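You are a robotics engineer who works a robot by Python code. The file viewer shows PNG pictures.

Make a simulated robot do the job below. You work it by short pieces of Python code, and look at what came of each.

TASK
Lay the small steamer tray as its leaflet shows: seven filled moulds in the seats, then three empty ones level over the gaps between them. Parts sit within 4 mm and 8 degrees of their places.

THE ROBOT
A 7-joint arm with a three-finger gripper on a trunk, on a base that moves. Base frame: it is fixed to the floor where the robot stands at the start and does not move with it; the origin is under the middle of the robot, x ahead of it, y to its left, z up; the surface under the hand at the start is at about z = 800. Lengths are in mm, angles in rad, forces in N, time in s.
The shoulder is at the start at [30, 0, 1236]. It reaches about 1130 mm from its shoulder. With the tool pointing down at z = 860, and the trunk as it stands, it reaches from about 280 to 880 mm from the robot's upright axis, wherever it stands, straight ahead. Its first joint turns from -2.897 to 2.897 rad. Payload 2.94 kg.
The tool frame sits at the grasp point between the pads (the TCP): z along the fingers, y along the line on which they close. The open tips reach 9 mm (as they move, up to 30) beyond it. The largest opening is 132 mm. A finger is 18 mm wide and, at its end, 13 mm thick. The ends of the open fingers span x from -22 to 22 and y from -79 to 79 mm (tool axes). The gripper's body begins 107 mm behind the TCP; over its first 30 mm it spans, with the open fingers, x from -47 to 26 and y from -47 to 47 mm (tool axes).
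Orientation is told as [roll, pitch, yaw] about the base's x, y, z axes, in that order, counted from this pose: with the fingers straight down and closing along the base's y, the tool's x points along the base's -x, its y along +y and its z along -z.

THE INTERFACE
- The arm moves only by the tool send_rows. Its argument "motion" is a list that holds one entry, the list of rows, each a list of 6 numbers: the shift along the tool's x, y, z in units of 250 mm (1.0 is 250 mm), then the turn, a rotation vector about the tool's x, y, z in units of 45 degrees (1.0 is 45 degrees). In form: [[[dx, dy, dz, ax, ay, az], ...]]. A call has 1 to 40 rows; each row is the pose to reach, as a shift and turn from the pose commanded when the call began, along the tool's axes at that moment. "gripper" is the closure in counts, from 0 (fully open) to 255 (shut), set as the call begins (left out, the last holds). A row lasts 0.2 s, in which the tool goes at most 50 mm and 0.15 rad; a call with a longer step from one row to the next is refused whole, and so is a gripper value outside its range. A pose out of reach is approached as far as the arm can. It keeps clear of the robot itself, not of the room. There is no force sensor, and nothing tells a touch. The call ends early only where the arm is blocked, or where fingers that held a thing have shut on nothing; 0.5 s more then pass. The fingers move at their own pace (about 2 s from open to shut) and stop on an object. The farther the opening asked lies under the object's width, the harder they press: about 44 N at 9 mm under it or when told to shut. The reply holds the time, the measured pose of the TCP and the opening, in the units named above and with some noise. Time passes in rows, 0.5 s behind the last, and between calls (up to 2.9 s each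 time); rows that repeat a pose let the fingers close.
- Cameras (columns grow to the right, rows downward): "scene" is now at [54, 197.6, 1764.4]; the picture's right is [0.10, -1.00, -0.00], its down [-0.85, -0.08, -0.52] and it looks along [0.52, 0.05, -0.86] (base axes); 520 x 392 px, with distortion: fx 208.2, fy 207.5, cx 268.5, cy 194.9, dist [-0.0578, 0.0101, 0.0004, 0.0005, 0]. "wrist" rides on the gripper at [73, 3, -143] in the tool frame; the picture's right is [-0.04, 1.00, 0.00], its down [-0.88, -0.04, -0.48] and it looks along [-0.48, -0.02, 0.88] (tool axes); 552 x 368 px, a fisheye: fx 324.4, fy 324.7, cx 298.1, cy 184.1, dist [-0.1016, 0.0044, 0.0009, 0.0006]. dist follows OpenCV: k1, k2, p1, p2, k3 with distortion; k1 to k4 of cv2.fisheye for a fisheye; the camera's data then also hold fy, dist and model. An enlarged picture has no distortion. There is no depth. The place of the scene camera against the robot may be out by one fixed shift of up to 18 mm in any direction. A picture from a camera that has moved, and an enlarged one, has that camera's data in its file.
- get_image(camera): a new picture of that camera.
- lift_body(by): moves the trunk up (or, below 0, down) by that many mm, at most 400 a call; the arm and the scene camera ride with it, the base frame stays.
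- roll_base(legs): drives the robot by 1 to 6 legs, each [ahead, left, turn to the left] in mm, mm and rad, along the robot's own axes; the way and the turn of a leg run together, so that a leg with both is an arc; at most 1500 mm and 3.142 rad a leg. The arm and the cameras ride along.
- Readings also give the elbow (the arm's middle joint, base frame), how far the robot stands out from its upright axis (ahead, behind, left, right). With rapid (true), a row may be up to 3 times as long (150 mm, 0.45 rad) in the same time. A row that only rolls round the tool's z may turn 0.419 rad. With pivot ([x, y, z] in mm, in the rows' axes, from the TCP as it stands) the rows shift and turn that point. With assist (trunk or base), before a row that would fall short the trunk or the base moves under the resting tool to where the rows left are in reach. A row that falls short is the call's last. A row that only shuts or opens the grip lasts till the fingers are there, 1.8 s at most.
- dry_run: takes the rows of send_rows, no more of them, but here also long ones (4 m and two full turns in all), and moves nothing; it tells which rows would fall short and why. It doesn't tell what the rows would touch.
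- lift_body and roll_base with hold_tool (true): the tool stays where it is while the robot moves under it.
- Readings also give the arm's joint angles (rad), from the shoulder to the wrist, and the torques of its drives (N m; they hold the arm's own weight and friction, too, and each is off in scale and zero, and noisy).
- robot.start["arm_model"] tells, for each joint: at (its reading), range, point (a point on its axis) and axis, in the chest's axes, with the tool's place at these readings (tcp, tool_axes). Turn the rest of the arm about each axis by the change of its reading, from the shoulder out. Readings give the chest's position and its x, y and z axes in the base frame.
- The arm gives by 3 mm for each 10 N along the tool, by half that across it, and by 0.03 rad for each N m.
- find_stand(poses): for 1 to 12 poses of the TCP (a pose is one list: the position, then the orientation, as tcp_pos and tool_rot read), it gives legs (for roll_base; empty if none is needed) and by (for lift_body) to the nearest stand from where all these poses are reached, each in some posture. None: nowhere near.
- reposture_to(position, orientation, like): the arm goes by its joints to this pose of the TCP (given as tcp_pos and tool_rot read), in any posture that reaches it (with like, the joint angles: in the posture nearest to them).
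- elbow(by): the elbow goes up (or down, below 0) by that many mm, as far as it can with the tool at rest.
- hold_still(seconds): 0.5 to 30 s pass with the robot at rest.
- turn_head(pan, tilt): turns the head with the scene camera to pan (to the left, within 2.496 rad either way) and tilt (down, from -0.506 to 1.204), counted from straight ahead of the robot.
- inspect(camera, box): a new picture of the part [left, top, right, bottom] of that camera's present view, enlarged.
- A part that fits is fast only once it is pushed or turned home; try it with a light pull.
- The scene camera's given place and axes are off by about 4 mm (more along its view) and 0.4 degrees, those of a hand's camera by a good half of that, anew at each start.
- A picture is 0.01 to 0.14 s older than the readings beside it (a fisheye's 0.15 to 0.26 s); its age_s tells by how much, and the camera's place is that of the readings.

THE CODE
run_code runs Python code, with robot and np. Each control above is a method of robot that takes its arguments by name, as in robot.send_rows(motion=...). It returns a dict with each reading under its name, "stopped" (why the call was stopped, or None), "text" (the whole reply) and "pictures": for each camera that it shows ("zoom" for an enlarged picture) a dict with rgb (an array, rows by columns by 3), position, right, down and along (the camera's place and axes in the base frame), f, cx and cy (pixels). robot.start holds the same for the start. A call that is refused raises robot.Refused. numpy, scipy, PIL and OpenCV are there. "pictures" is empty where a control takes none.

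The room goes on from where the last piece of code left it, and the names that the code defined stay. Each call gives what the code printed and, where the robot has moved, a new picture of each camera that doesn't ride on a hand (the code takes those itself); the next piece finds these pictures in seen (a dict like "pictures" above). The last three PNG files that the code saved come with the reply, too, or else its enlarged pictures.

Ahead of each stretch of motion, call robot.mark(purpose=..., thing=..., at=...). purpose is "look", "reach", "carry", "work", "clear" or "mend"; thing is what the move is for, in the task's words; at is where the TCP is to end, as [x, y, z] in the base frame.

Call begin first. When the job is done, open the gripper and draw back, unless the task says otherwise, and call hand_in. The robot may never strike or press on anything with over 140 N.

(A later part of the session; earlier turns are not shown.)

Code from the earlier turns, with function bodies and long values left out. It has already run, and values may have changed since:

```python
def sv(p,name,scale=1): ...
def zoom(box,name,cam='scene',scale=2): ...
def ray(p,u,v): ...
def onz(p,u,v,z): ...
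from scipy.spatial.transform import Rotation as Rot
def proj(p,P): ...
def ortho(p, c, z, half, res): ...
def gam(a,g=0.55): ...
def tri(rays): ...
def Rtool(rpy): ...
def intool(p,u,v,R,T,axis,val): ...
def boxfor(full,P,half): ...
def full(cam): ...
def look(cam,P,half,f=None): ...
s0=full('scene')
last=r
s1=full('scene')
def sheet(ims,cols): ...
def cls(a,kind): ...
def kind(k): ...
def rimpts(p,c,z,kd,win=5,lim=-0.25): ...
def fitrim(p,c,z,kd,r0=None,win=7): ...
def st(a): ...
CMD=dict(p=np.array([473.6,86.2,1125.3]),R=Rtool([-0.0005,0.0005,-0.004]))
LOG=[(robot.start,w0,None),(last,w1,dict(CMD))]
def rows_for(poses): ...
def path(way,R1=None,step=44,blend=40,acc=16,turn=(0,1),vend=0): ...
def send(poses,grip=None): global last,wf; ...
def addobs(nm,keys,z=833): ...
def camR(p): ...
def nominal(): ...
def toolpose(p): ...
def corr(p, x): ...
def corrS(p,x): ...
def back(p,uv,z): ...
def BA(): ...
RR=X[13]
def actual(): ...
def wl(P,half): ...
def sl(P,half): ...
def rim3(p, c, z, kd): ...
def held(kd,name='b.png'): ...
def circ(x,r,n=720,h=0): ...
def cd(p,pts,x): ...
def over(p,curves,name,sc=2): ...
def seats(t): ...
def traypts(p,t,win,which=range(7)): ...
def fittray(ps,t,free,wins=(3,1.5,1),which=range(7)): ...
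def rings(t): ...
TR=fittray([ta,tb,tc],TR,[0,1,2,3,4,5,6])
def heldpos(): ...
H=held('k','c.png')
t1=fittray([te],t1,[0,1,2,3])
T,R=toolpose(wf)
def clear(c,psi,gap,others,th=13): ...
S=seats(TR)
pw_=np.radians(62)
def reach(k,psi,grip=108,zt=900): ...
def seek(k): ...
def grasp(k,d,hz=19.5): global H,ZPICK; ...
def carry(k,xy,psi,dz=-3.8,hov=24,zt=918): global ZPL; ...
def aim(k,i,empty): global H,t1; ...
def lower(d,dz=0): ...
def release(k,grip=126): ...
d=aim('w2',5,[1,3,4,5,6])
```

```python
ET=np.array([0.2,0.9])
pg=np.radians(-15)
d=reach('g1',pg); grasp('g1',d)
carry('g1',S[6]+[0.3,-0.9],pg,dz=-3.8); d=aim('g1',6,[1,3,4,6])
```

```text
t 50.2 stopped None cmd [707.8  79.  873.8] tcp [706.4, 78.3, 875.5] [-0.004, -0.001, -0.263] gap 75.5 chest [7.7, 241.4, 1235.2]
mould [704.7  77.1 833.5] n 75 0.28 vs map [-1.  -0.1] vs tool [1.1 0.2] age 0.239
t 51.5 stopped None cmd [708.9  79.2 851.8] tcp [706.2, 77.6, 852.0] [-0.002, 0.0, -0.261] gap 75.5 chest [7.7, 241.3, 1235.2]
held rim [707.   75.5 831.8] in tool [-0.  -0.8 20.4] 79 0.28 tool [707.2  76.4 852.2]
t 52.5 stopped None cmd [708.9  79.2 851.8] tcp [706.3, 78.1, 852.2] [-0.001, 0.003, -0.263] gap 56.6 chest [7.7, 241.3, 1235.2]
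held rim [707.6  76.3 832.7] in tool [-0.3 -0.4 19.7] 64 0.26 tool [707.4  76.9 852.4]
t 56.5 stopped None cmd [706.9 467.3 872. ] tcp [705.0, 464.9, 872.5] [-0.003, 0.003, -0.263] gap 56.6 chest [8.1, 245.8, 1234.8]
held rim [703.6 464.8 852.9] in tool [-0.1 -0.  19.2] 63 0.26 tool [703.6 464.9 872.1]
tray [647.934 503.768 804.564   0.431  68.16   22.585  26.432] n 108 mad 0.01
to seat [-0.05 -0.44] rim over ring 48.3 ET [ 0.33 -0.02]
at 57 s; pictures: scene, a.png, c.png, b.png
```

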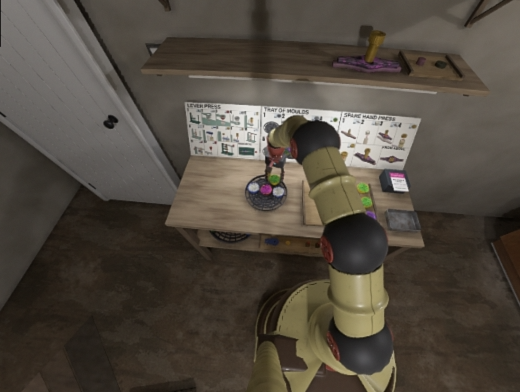

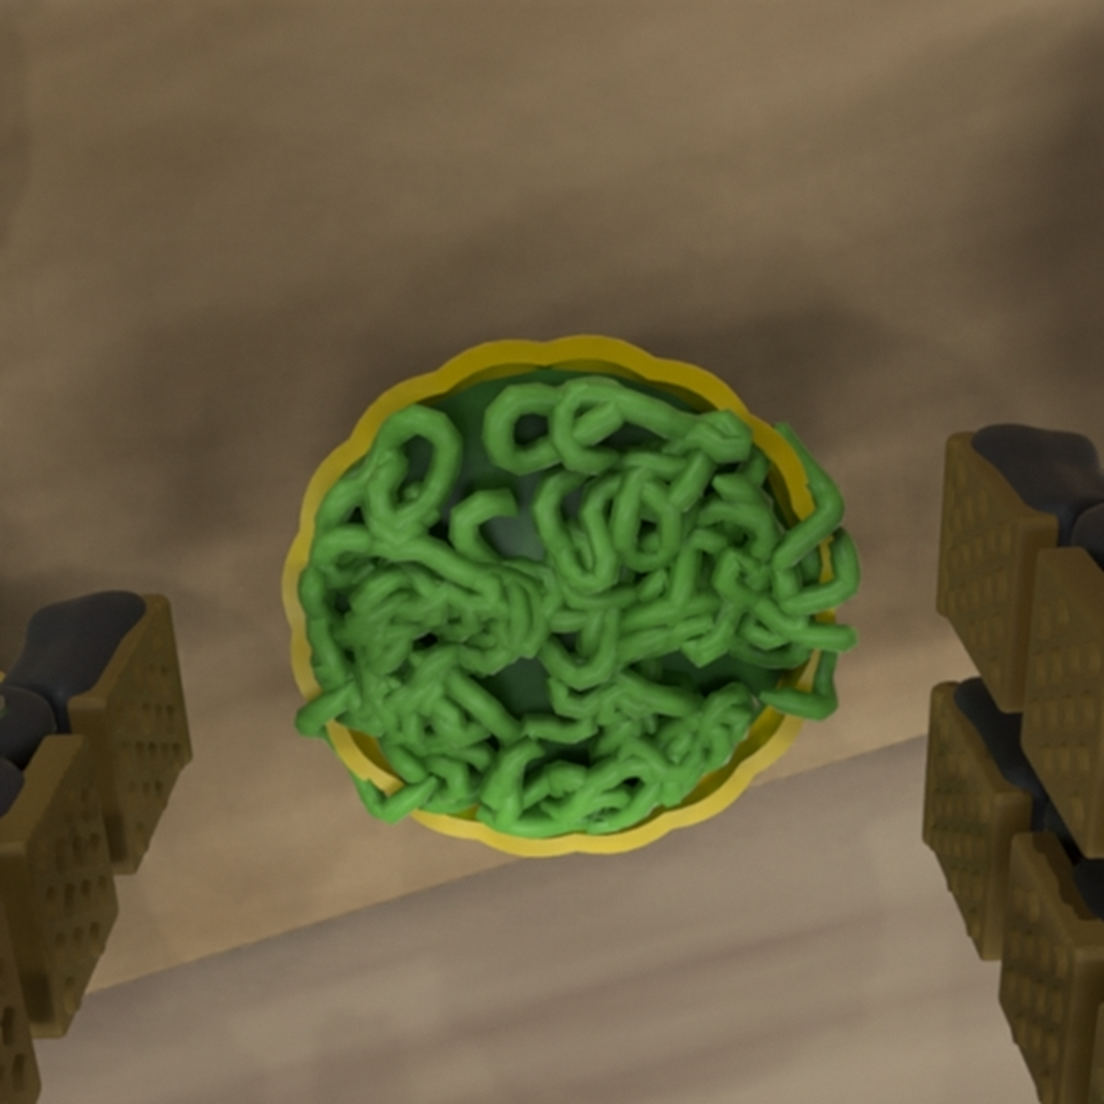

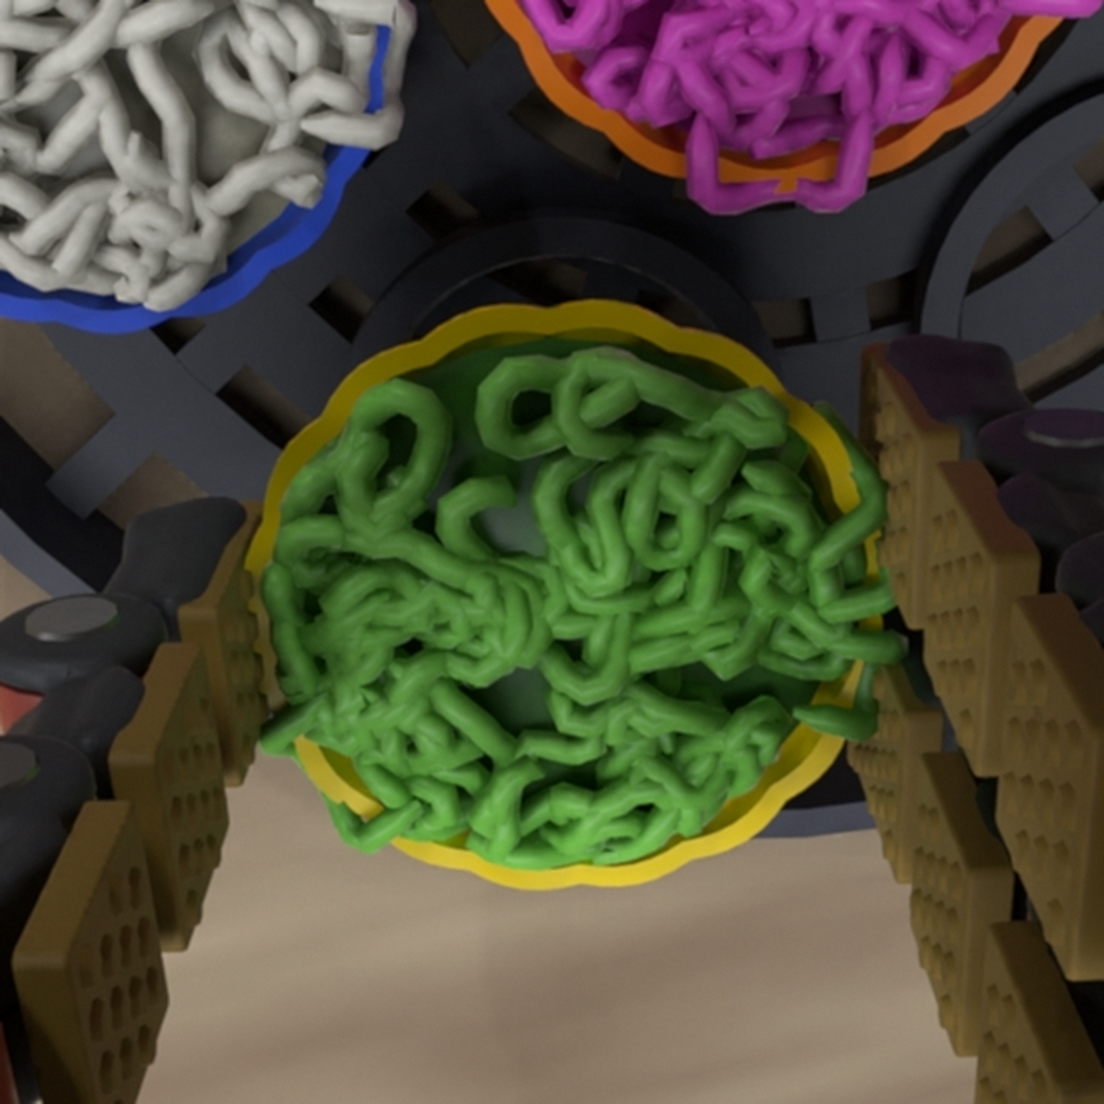

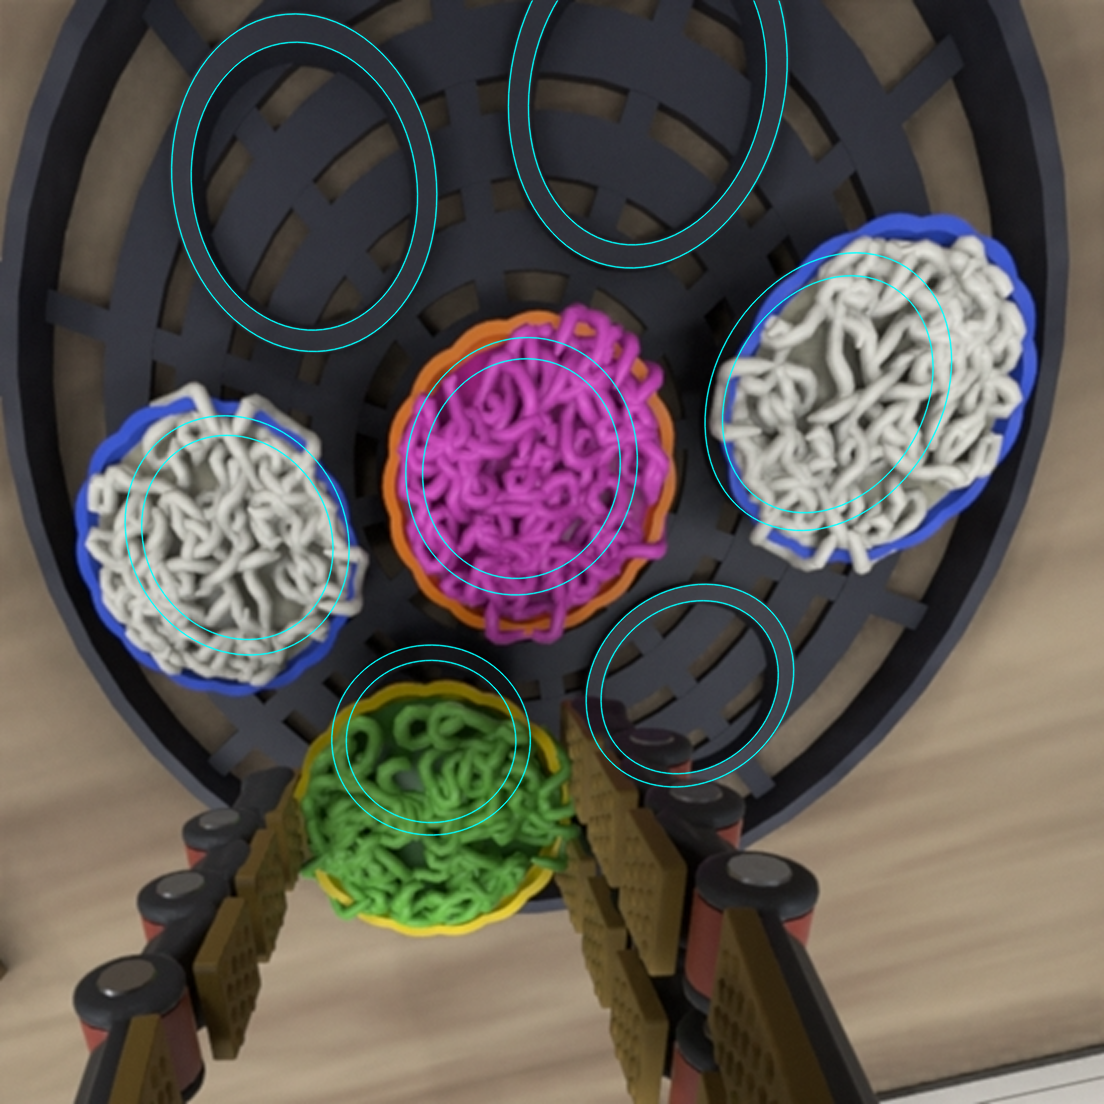

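```python
lower(np.array([0.0,-0.8]),0.0); d=aim('g1',6,[1,3,4,6])
assert np.linalg.norm(d)<2.6
release('g1'); d=aim('g1',6,[1,3,4,6])
assert np.linalg.norm(d)<2.6
OFF={0:np.array([1.1,-0.9]),2:np.array([0.7,0]),5:np.array([0,0.4]),6:-d}
best=max((clear(S[1]+[0.5,0.7],np.radians(a),57.5,[S[j]+OFF[j] for j in (0,2,6)]),a) for a in np.arange(-40,-30,0.25)); print(best)
pg=np.radians(best[1])
d=reach('g2',pg); grasp('g2',d,hz=22)
tf=sl((650,508,805),130); t_s=fittray([tf],TR,[0,1,3],which=[1,3,4]); sv(tf,'c.png',2)
for i,kd in [(0,'k'),(2,'w'),(5,'w'),(6,'g')]:
    f=fitrim(tf,S[i],827.7,kd,RR,win=4); print(i,f and ((f['c']-seats(t_s)[i]).round(1),f['n']))
```

```text
t 57.8 stopped None cmd [706.9 466.5 848. ] tcp [704.8, 465.0, 849.2] [-0.004, 0.001, -0.26] gap 56.6 chest [8.1, 246.0, 1234.8]
held rim [702.6 464.4 828.6] in tool [-0.   0.  19.1] 62 0.26 tool [702.7 464.4 847.7]
tray [647.916 504.949 801.956   0.434  68.16   22.585  26.432] n 96 mad 0.01
to seat [1.01 1.32] rim over ring 26.7 ET [1.35 1.03]
t 58.8 stopped None cmd [706.9 466.5 848. ] tcp [705.2, 464.9, 849.6] [-0.004, 0.001, -0.26] gap 66.5 chest [8.0, 245.9, 1234.8]
held rim [703.5 464.2 826.5] in tool [-0.5  0.1 21.6] 63 0.27 tool [703.1 464.4 848.1]
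tray [647.728 504.628 804.109   0.433  68.16   22.585  26.432] n 95 mad 0.04
to seat [-0.06  1.16] rim over ring 22.4 ET [0.74 0.77]
(np.float64(1.0), np.float64(-32.75))
t 63.3 stopped None cmd [710.6 -11.  873.8] tcp [709.6, -12.6, 876.1] [0.005, 0.0, -0.572] gap 76.5 chest [8.0, 241.1, 1234.2]
mould [707.7 -13.1 832.7] n 45 0.28 vs map [-0.9 -0.2] vs tool [0.5 0.7] age 0.228
t 64.4 stopped None cmd [711.1 -10.3 854.3] tcp [707.9, -10.7, 855.2] [0.005, 0.004, -0.572] gap 76.0 chest [8.2, 240.9, 1234.2]
held rim [709.7 -14.5 829.8] in tool [-2.7 -2.1 25.7] 51 0.27 tool [708.5 -11.5 855.5]
t 65.4 stopped None cmd [711.1 -10.3 854.3] tcp [707.9, -10.7, 855.3] [0.005, 0.004, -0.572] gap 57.6 chest [8.0, 241.0, 1234.2]
held rim [709.6 -11.6 833.7] in tool [-1.   0.4 21.9] 55 0.28 tool [708.5 -11.4 855.6]
tray [650.53  505.645 803.998   0.435  68.16   22.585  26.432] n 165 mad 0.1
0 (array([ 0.6, -1. ]), 77)
2 (array([1.6, 0.2]), 82)
5 (array([0.9, 0.5]), 91)
6 (array([-0.8, -1.1]), 58)
at 65 s; pictures: scene, a.png, b.png, c.png
```

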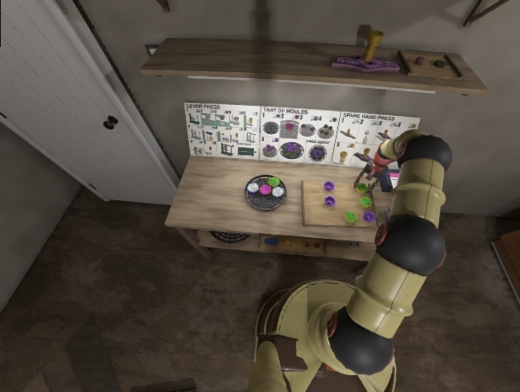

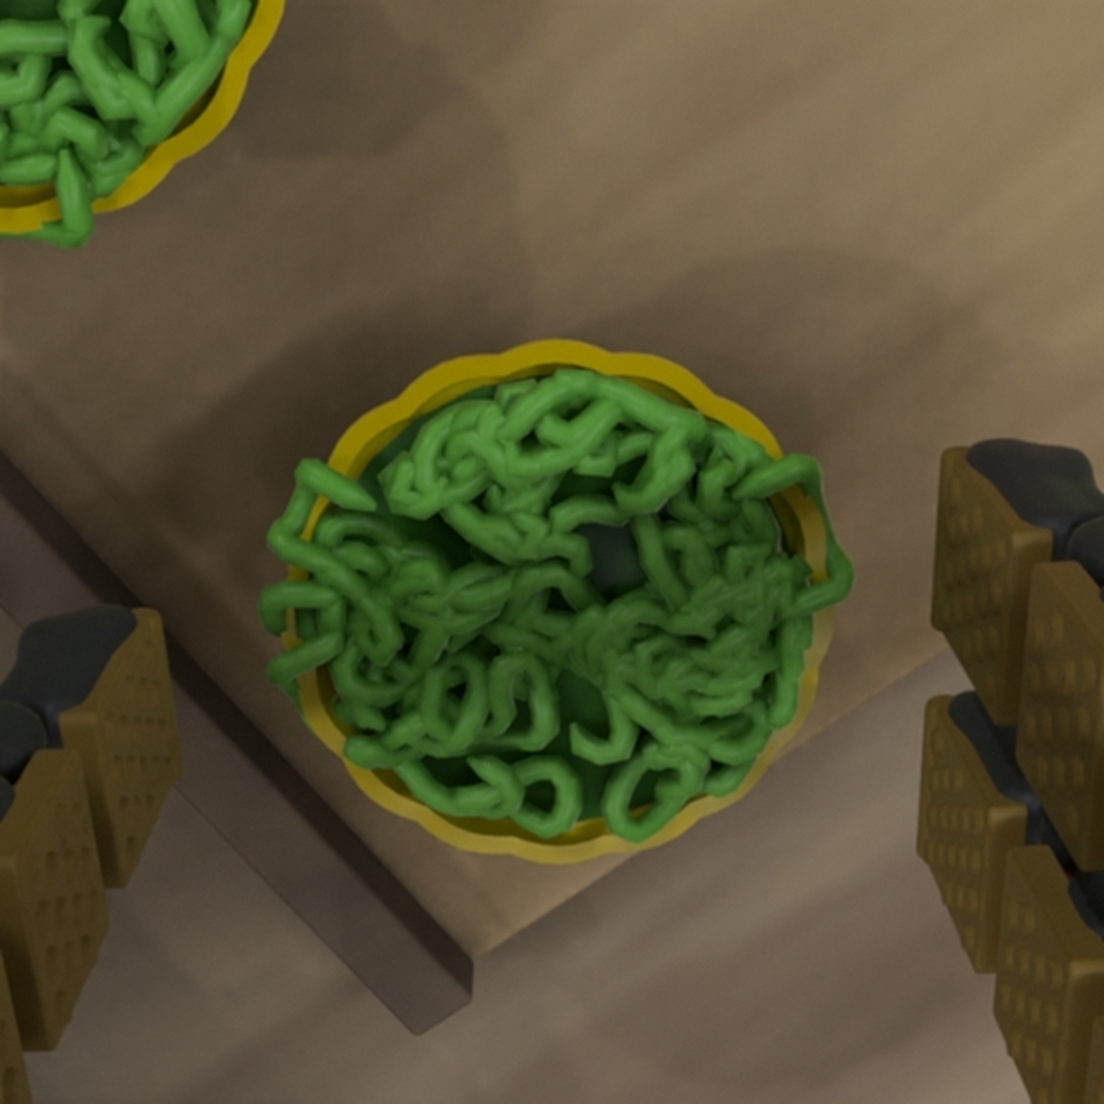

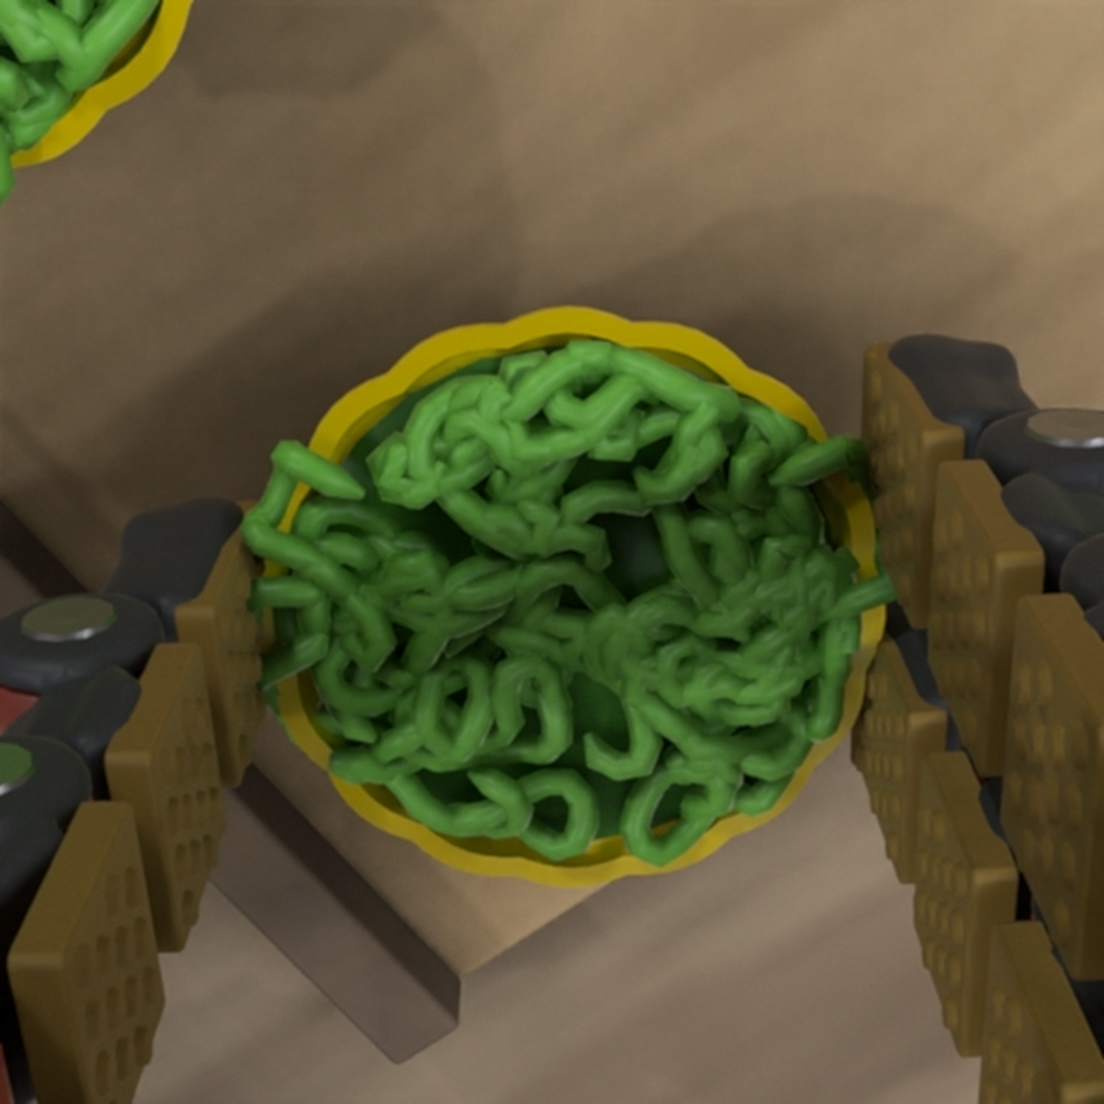

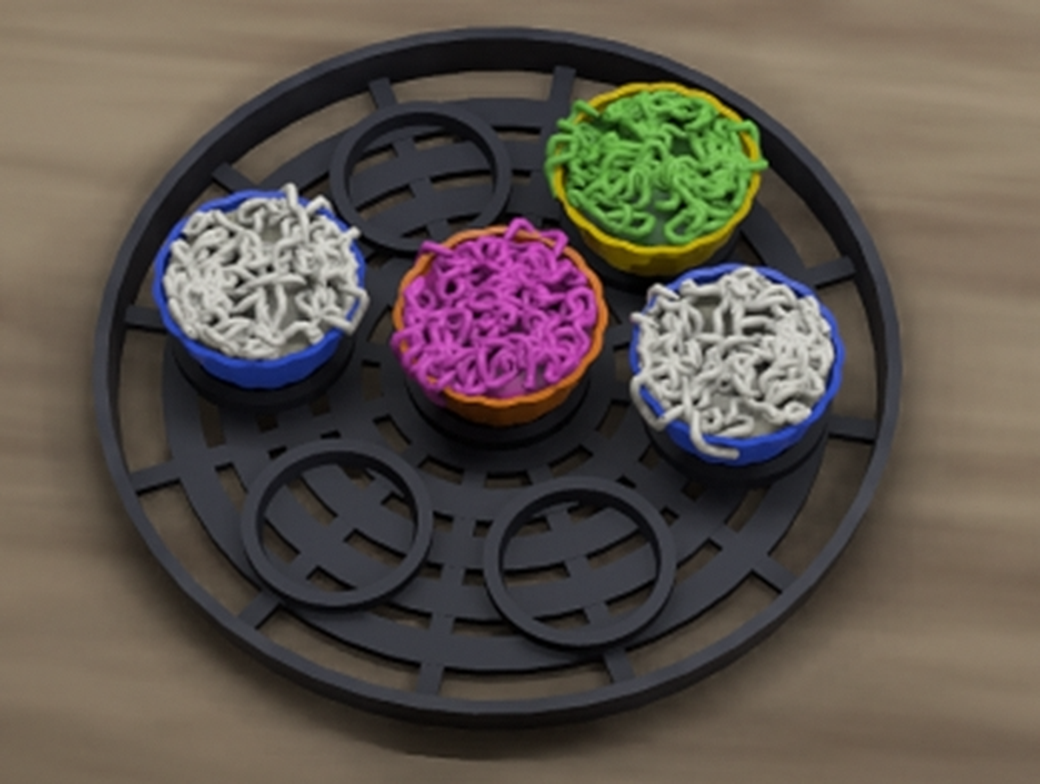

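```python
_cls=cls
def cls(a,kind):
    R,G,B=[a[...,i].astype(float) for i in range(3)]
    m,nd=_cls(a,kind)
    if kind=='g': m=m|((B<0.2*G)&(R>G)&(G>65)&(G>0.72*R))
    if kind=='k': m=m|((B<0.45*G)&(R>1.55*G)&(R>80))
    return m,nd
ET=np.array([0.5,0.9])
carry('g2',S[1]+[0.5,0.7],pg,dz=-4.3,hov=17,zt=915); d=aim('g2',1,[1,3,4])
KD={0:'k',1:'g',2:'w',3:'g',4:'g',5:'w',6:'g'}
def neigh(js,t):
    out={}
    for j in js:
        c=seats(t)[j];p=wl((*c,t[2]+23.6),42);f=fitrim(p,c,t[2]+23.6,KD[j],win=4);f2=fitrim(p,c,t[2]+23.6,KD[j],RR,win=4)
        print(j,(f['c']-c).round(2),round(f['r'],2),f['n'],(f2['c']-c).round(2));out[j]=f2['c']
    return out
N=neigh([0,2,5,6],t1)
T,R=toolpose(wf);tip=(T+R@[0,0,25])[:2];psi=np.arctan2(-R[0,1],R[1,1])
print([clear(tip,psi,57.6,[N[j]]) for j in (0,6,2)])
pz=wl(np.r_[tip-36*R[:2,1],835],35)
box=np.array([T+R@np.array([a,b,29.5]) for a,b in [(9,-28.8),(9,-41.8),(-9,-41.8),(-9,-28.8),(9,-28.8)]]);box2=box.copy();box2[:,2]=t1[2]+23.6
over(pz,[box,box2]+[circ(np.r_[N[j],t1[2]+23.6,0,0],30,90) for j in (0,6)],'a.png')
```

```text
t 70.5 stopped None cmd [712.5 536.6 867. ] tcp [709.7, 536.7, 868.0] [-0.001, 0.0, -0.573] gap 57.6 chest [9.5, 246.8, 1234.9]
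held rim [711.4 533.2 845.6] in tool [-1.7  0.5 22.8] 76 0.3 tool [709.7 533.7 868.4]
tray [650.742 507.057 806.219   0.446  68.16   22.585  26.432] n 16 mad 0.31
to seat [0.87 3.3 ] rim over ring 39.4 ET [2.48 4.61]
0 [-1.48 -7.51] 29.42 79 [-1.47 -7.5 ]
2 [-0.42 -6.73] 29.65 155 [-0.43 -6.7 ]
5 [-2.84 -6.03] 29.75 91 [-2.81 -6.35]
Traceback (most recent call last):
  File "code35", line 17, in <module>
    N=neigh([0,2,5,6],t1)
  File "code35", line 15, in neigh
    print(j,(f['c']-c).round(2),round(f['r'],2),f['n'],(f2['c']-c).round(2));out[j]=f2['c']
             ~^^^^^
TypeError: 'NoneType' object is not subscriptable
at 70 s; pictures: scene, c.png, b.png
```

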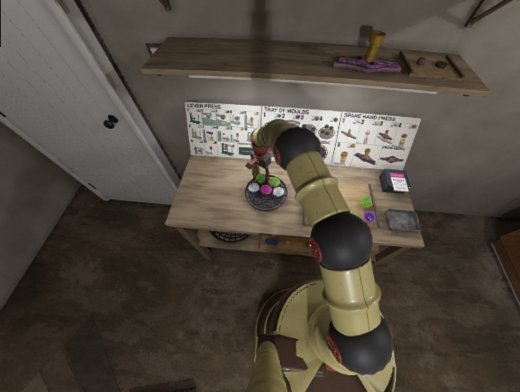

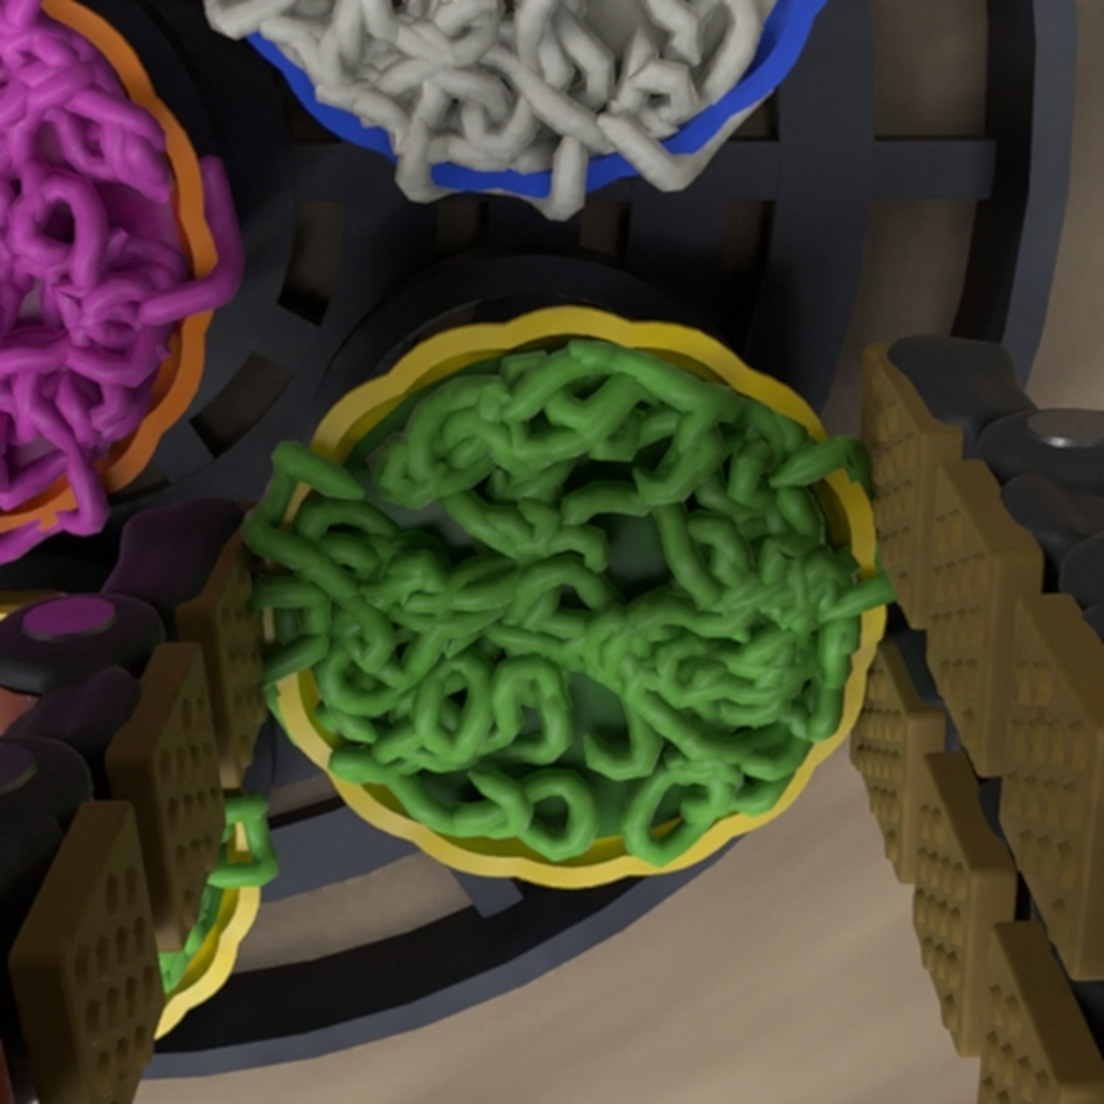

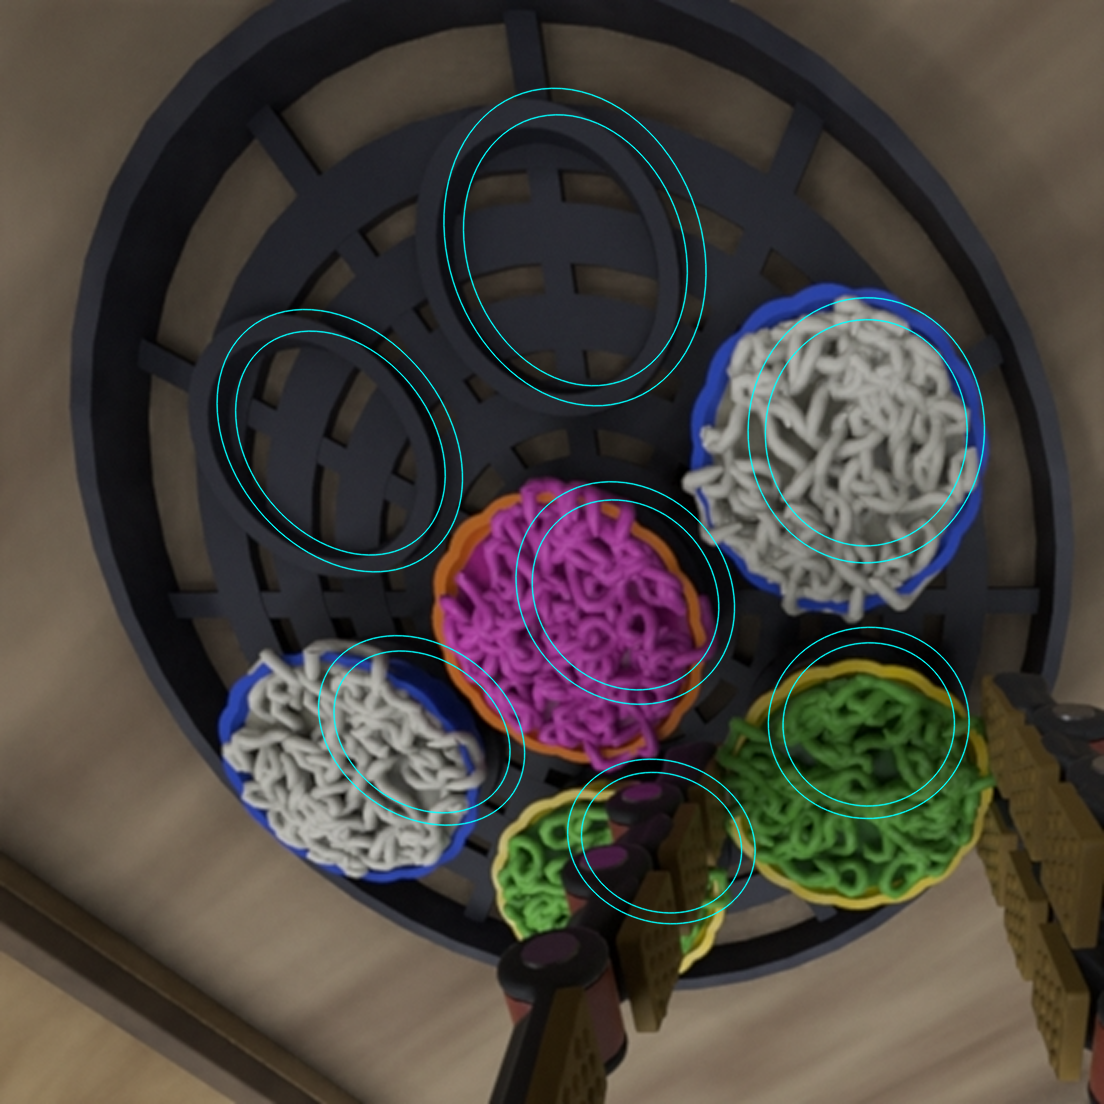

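```python
te=wl((*TR[:2],804),112); t0=TR.copy(); t0[:3]=[648.5,500.5,805]
t1=fittray([te],t0,[0,1,2,3],which=[1,3,4]); print('before',seats(t1)[1]-heldpos()[:2])
def settle(s=0.5):
    global last,wf
    r=robot.hold_still(seconds=s);last=r;wf=full('wrist');LOG.append((r,wf,dict(CMD)));print('t',r['time_s'],r['tcp_pos'],actual())
settle()
def aim(k,i,empty):
    global H,t1
    H=held(kind(k),'c.png')
    te=wl((*TR[:2],804),112)
    P,n,sd=rim3(wl((*TR[:2],828),48),TR[:2]-[1,2],828,'k')
    t0=TR.copy();t0[:3]=P-[1,-0.9,23.5]
    t1=fittray([te],t0,[0,1,2,3],which=empty); over(te,rings(t1),'b.png')
    d=seats(t1)[i]-heldpos()[:2]; print('to seat',d.round(2),'rim over ring',(heldpos()[2]-t1[2]).round(1),'ET',(CMD['p'][:2]+d+(CMD['R']@H)[:2]-S[i]).round(2))
    return d
def neigh(js,t):
    out={}
    for j in js:
        c=seats(t)[j];p=wl((*c,t[2]+23.6),42);f2=fitrim(p,c,t[2]+23.6,KD[j],RR,win=4)
        if f2: print(j,(f2['c']-c).round(2),f2['n']);out[j]=f2['c']
    return out
d=aim('g2',1,[1,3,4])
N=neigh([0,2,5,6],t1)
def gapview(js):
    T,R=toolpose(wf);tip=(T+R@[0,0,25])[:2];psi=np.arctan2(-R[0,1],R[1,1])
    print('clear',[clear(tip,psi,57.6,[N[j]]) for j in js])
    pz=wl(np.r_[tip-36*R[:2,1],835],35)
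    box=np.array([T+R@np.array([a,b,29.5]) for a,b in [(9,-28.8),(9,-41.8),(-9,-41.8),(-9,-28.8),(9,-28.8)]]);box2=box.copy();box2[:,2]=t1[2]+23.6
    over(pz,[box,box2]+[circ(np.r_[N[j],t1[2]+23.6,0,0],30,90) for j in js],'a.png');return tip,psi
tip,psi=gapview((0,6))
```

```text
tray [648.432 500.679 806.644   0.434  68.16   22.585  26.432] n 108 mad 0.1
before [-1.0769 -3.8453]
t 71.0 [709.8, 537.0, 868.0] [709.6858 534.0421 868.4053]
held rim [711.  533.6 845.9] in tool [-1.4  0.4 22.5] 67 0.31 tool [709.7 534.  868.4]
tray [648.893 503.206 806.941   0.434  68.16   22.585  26.432] n 104 mad 0.08
to seat [-0.29 -1.75] rim over ring 39.0 ET [ 1.   -0.34]
0 [ 0.88 -0.82] 74
2 [ 0.98 -0.22] 152
5 [0.35 0.37] 92
6 [-1.15 -0.58] 46
clear [np.float64(-0.3), np.float64(1.9)]
at 71 s; pictures: scene, c.png, b.png, a.png
```

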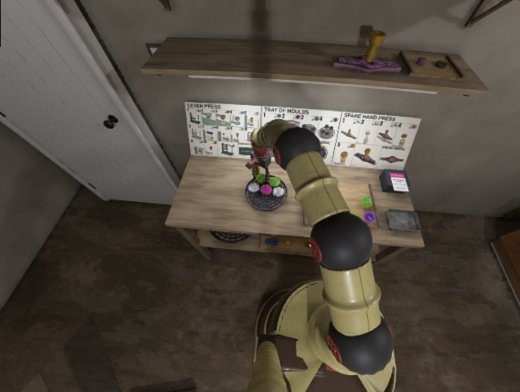

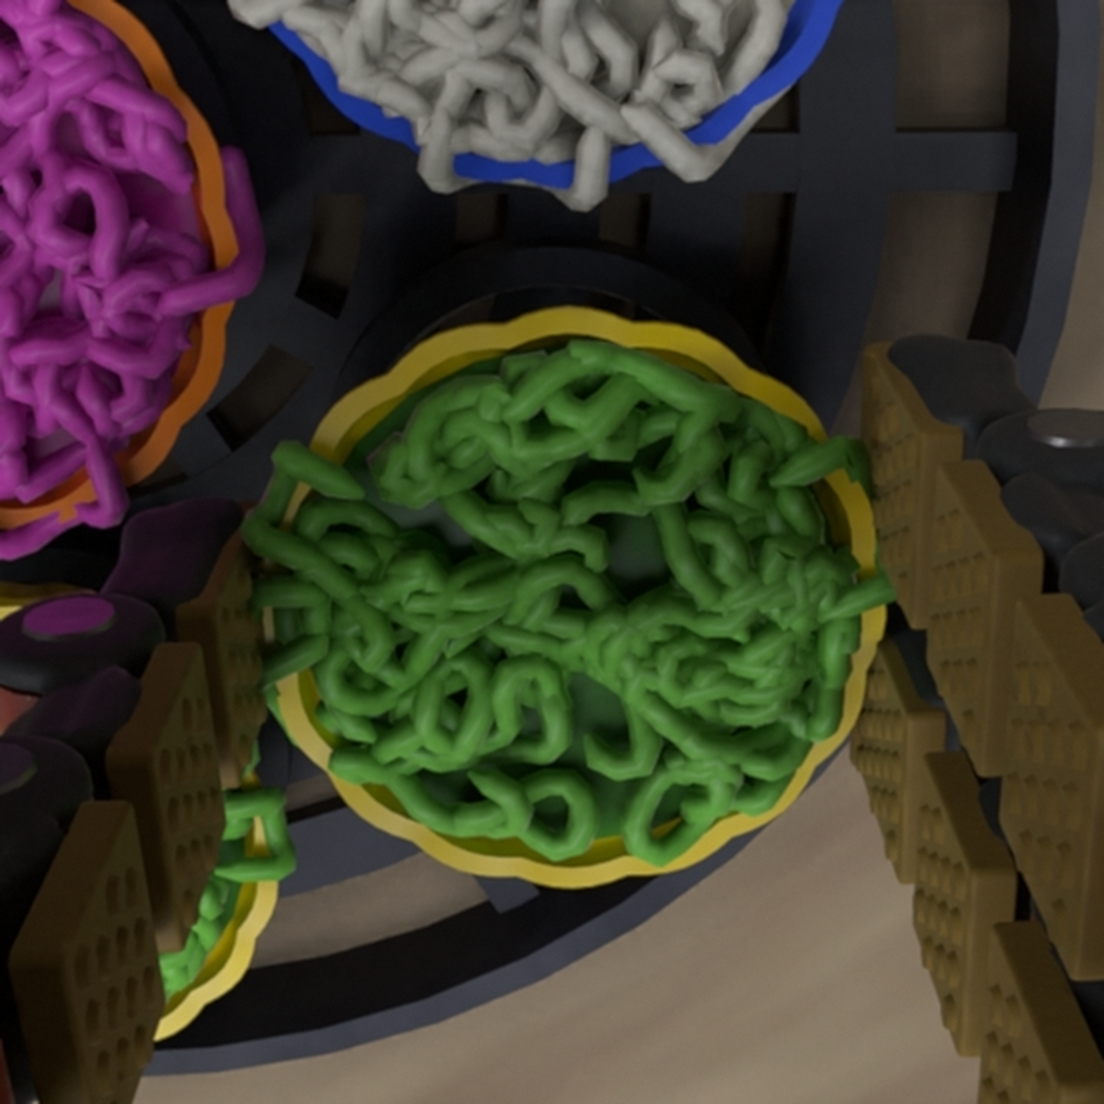

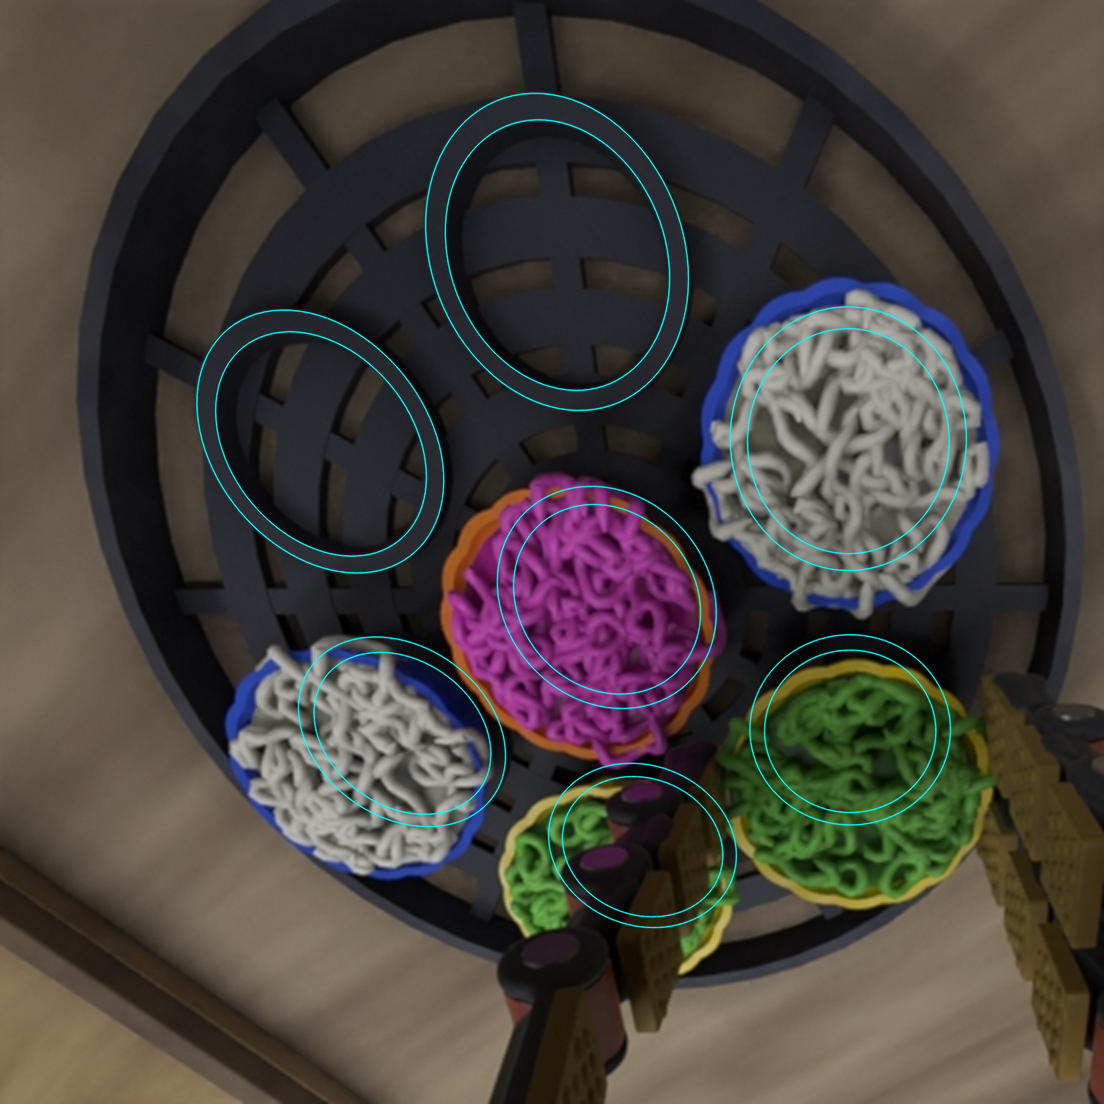

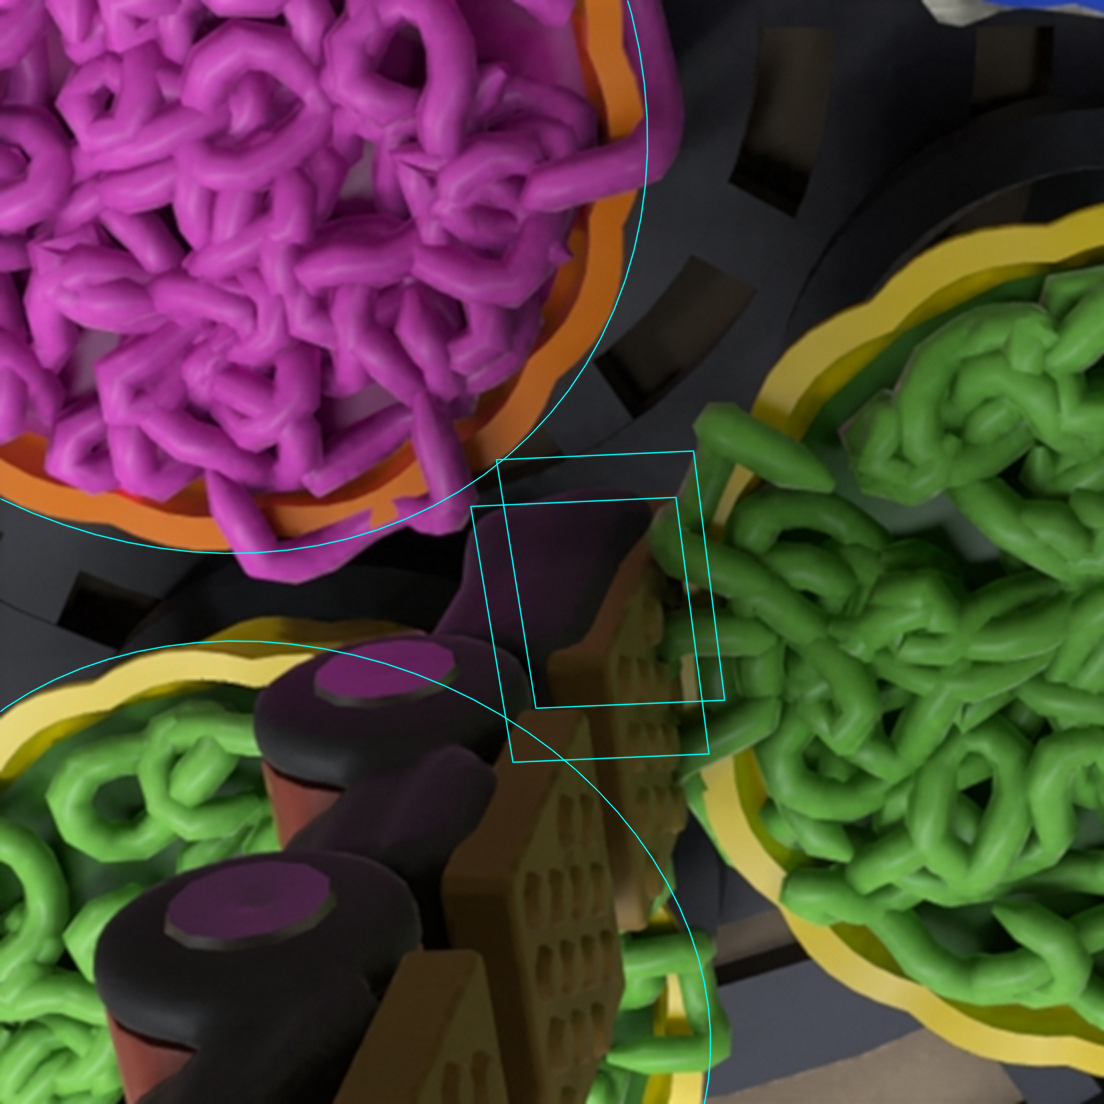

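```python
dd=np.array([0.4,-0.6]); dpsi=np.radians(1.0)
print([clear(tip+dd,psi+dpsi,57.6,[N[j]]) for j in (0,6)])
def lower2(d,dpsi):
    p0=CMD['p'];R1=Rot.from_euler('z',dpsi).as_matrix()@CMD['R']
    ps=path([p0+[d[0],d[1],-4],np.r_[p0[:2]+d,ZPL]],R1,blend=2,acc=2,step=4,turn=(0,0.3)); send(ps+ps[-1:])
ZPL-=0.0
lower2(dd,dpsi)
d=aim('g2',1,[1,3,4]); N=neigh([0,2,5,6],t1); tip,psi=gapview((0,6))
```

```text
[np.float64(0.6), np.float64(0.8)]
t 72.7 stopped None cmd [712.9 536.  850. ] tcp [710.7, 535.0, 851.9] [-0.005, 0.002, -0.559] gap 57.6 chest [9.6, 246.9, 1234.9]
held rim [711.2 534.5 830.2] in tool [-1.4  0.4 22.3] 78 0.3 tool [709.9 534.9 852.5]
tray [648.635 504.497 806.642   0.434  68.16   22.585  26.432] n 113 mad 0.09
to seat [-0.77 -1.29] rim over ring 23.6 ET [ 0.96 -0.43]
0 [ 0.85 -0.8 ] 76
2 [ 0.88 -0.21] 154
5 [0.38 0.22] 87
6 [-0.92 -0.89] 53
clear [np.float64(0.6), np.float64(1.3)]
at 73 s; pictures: scene, c.png, b.png, a.png
```

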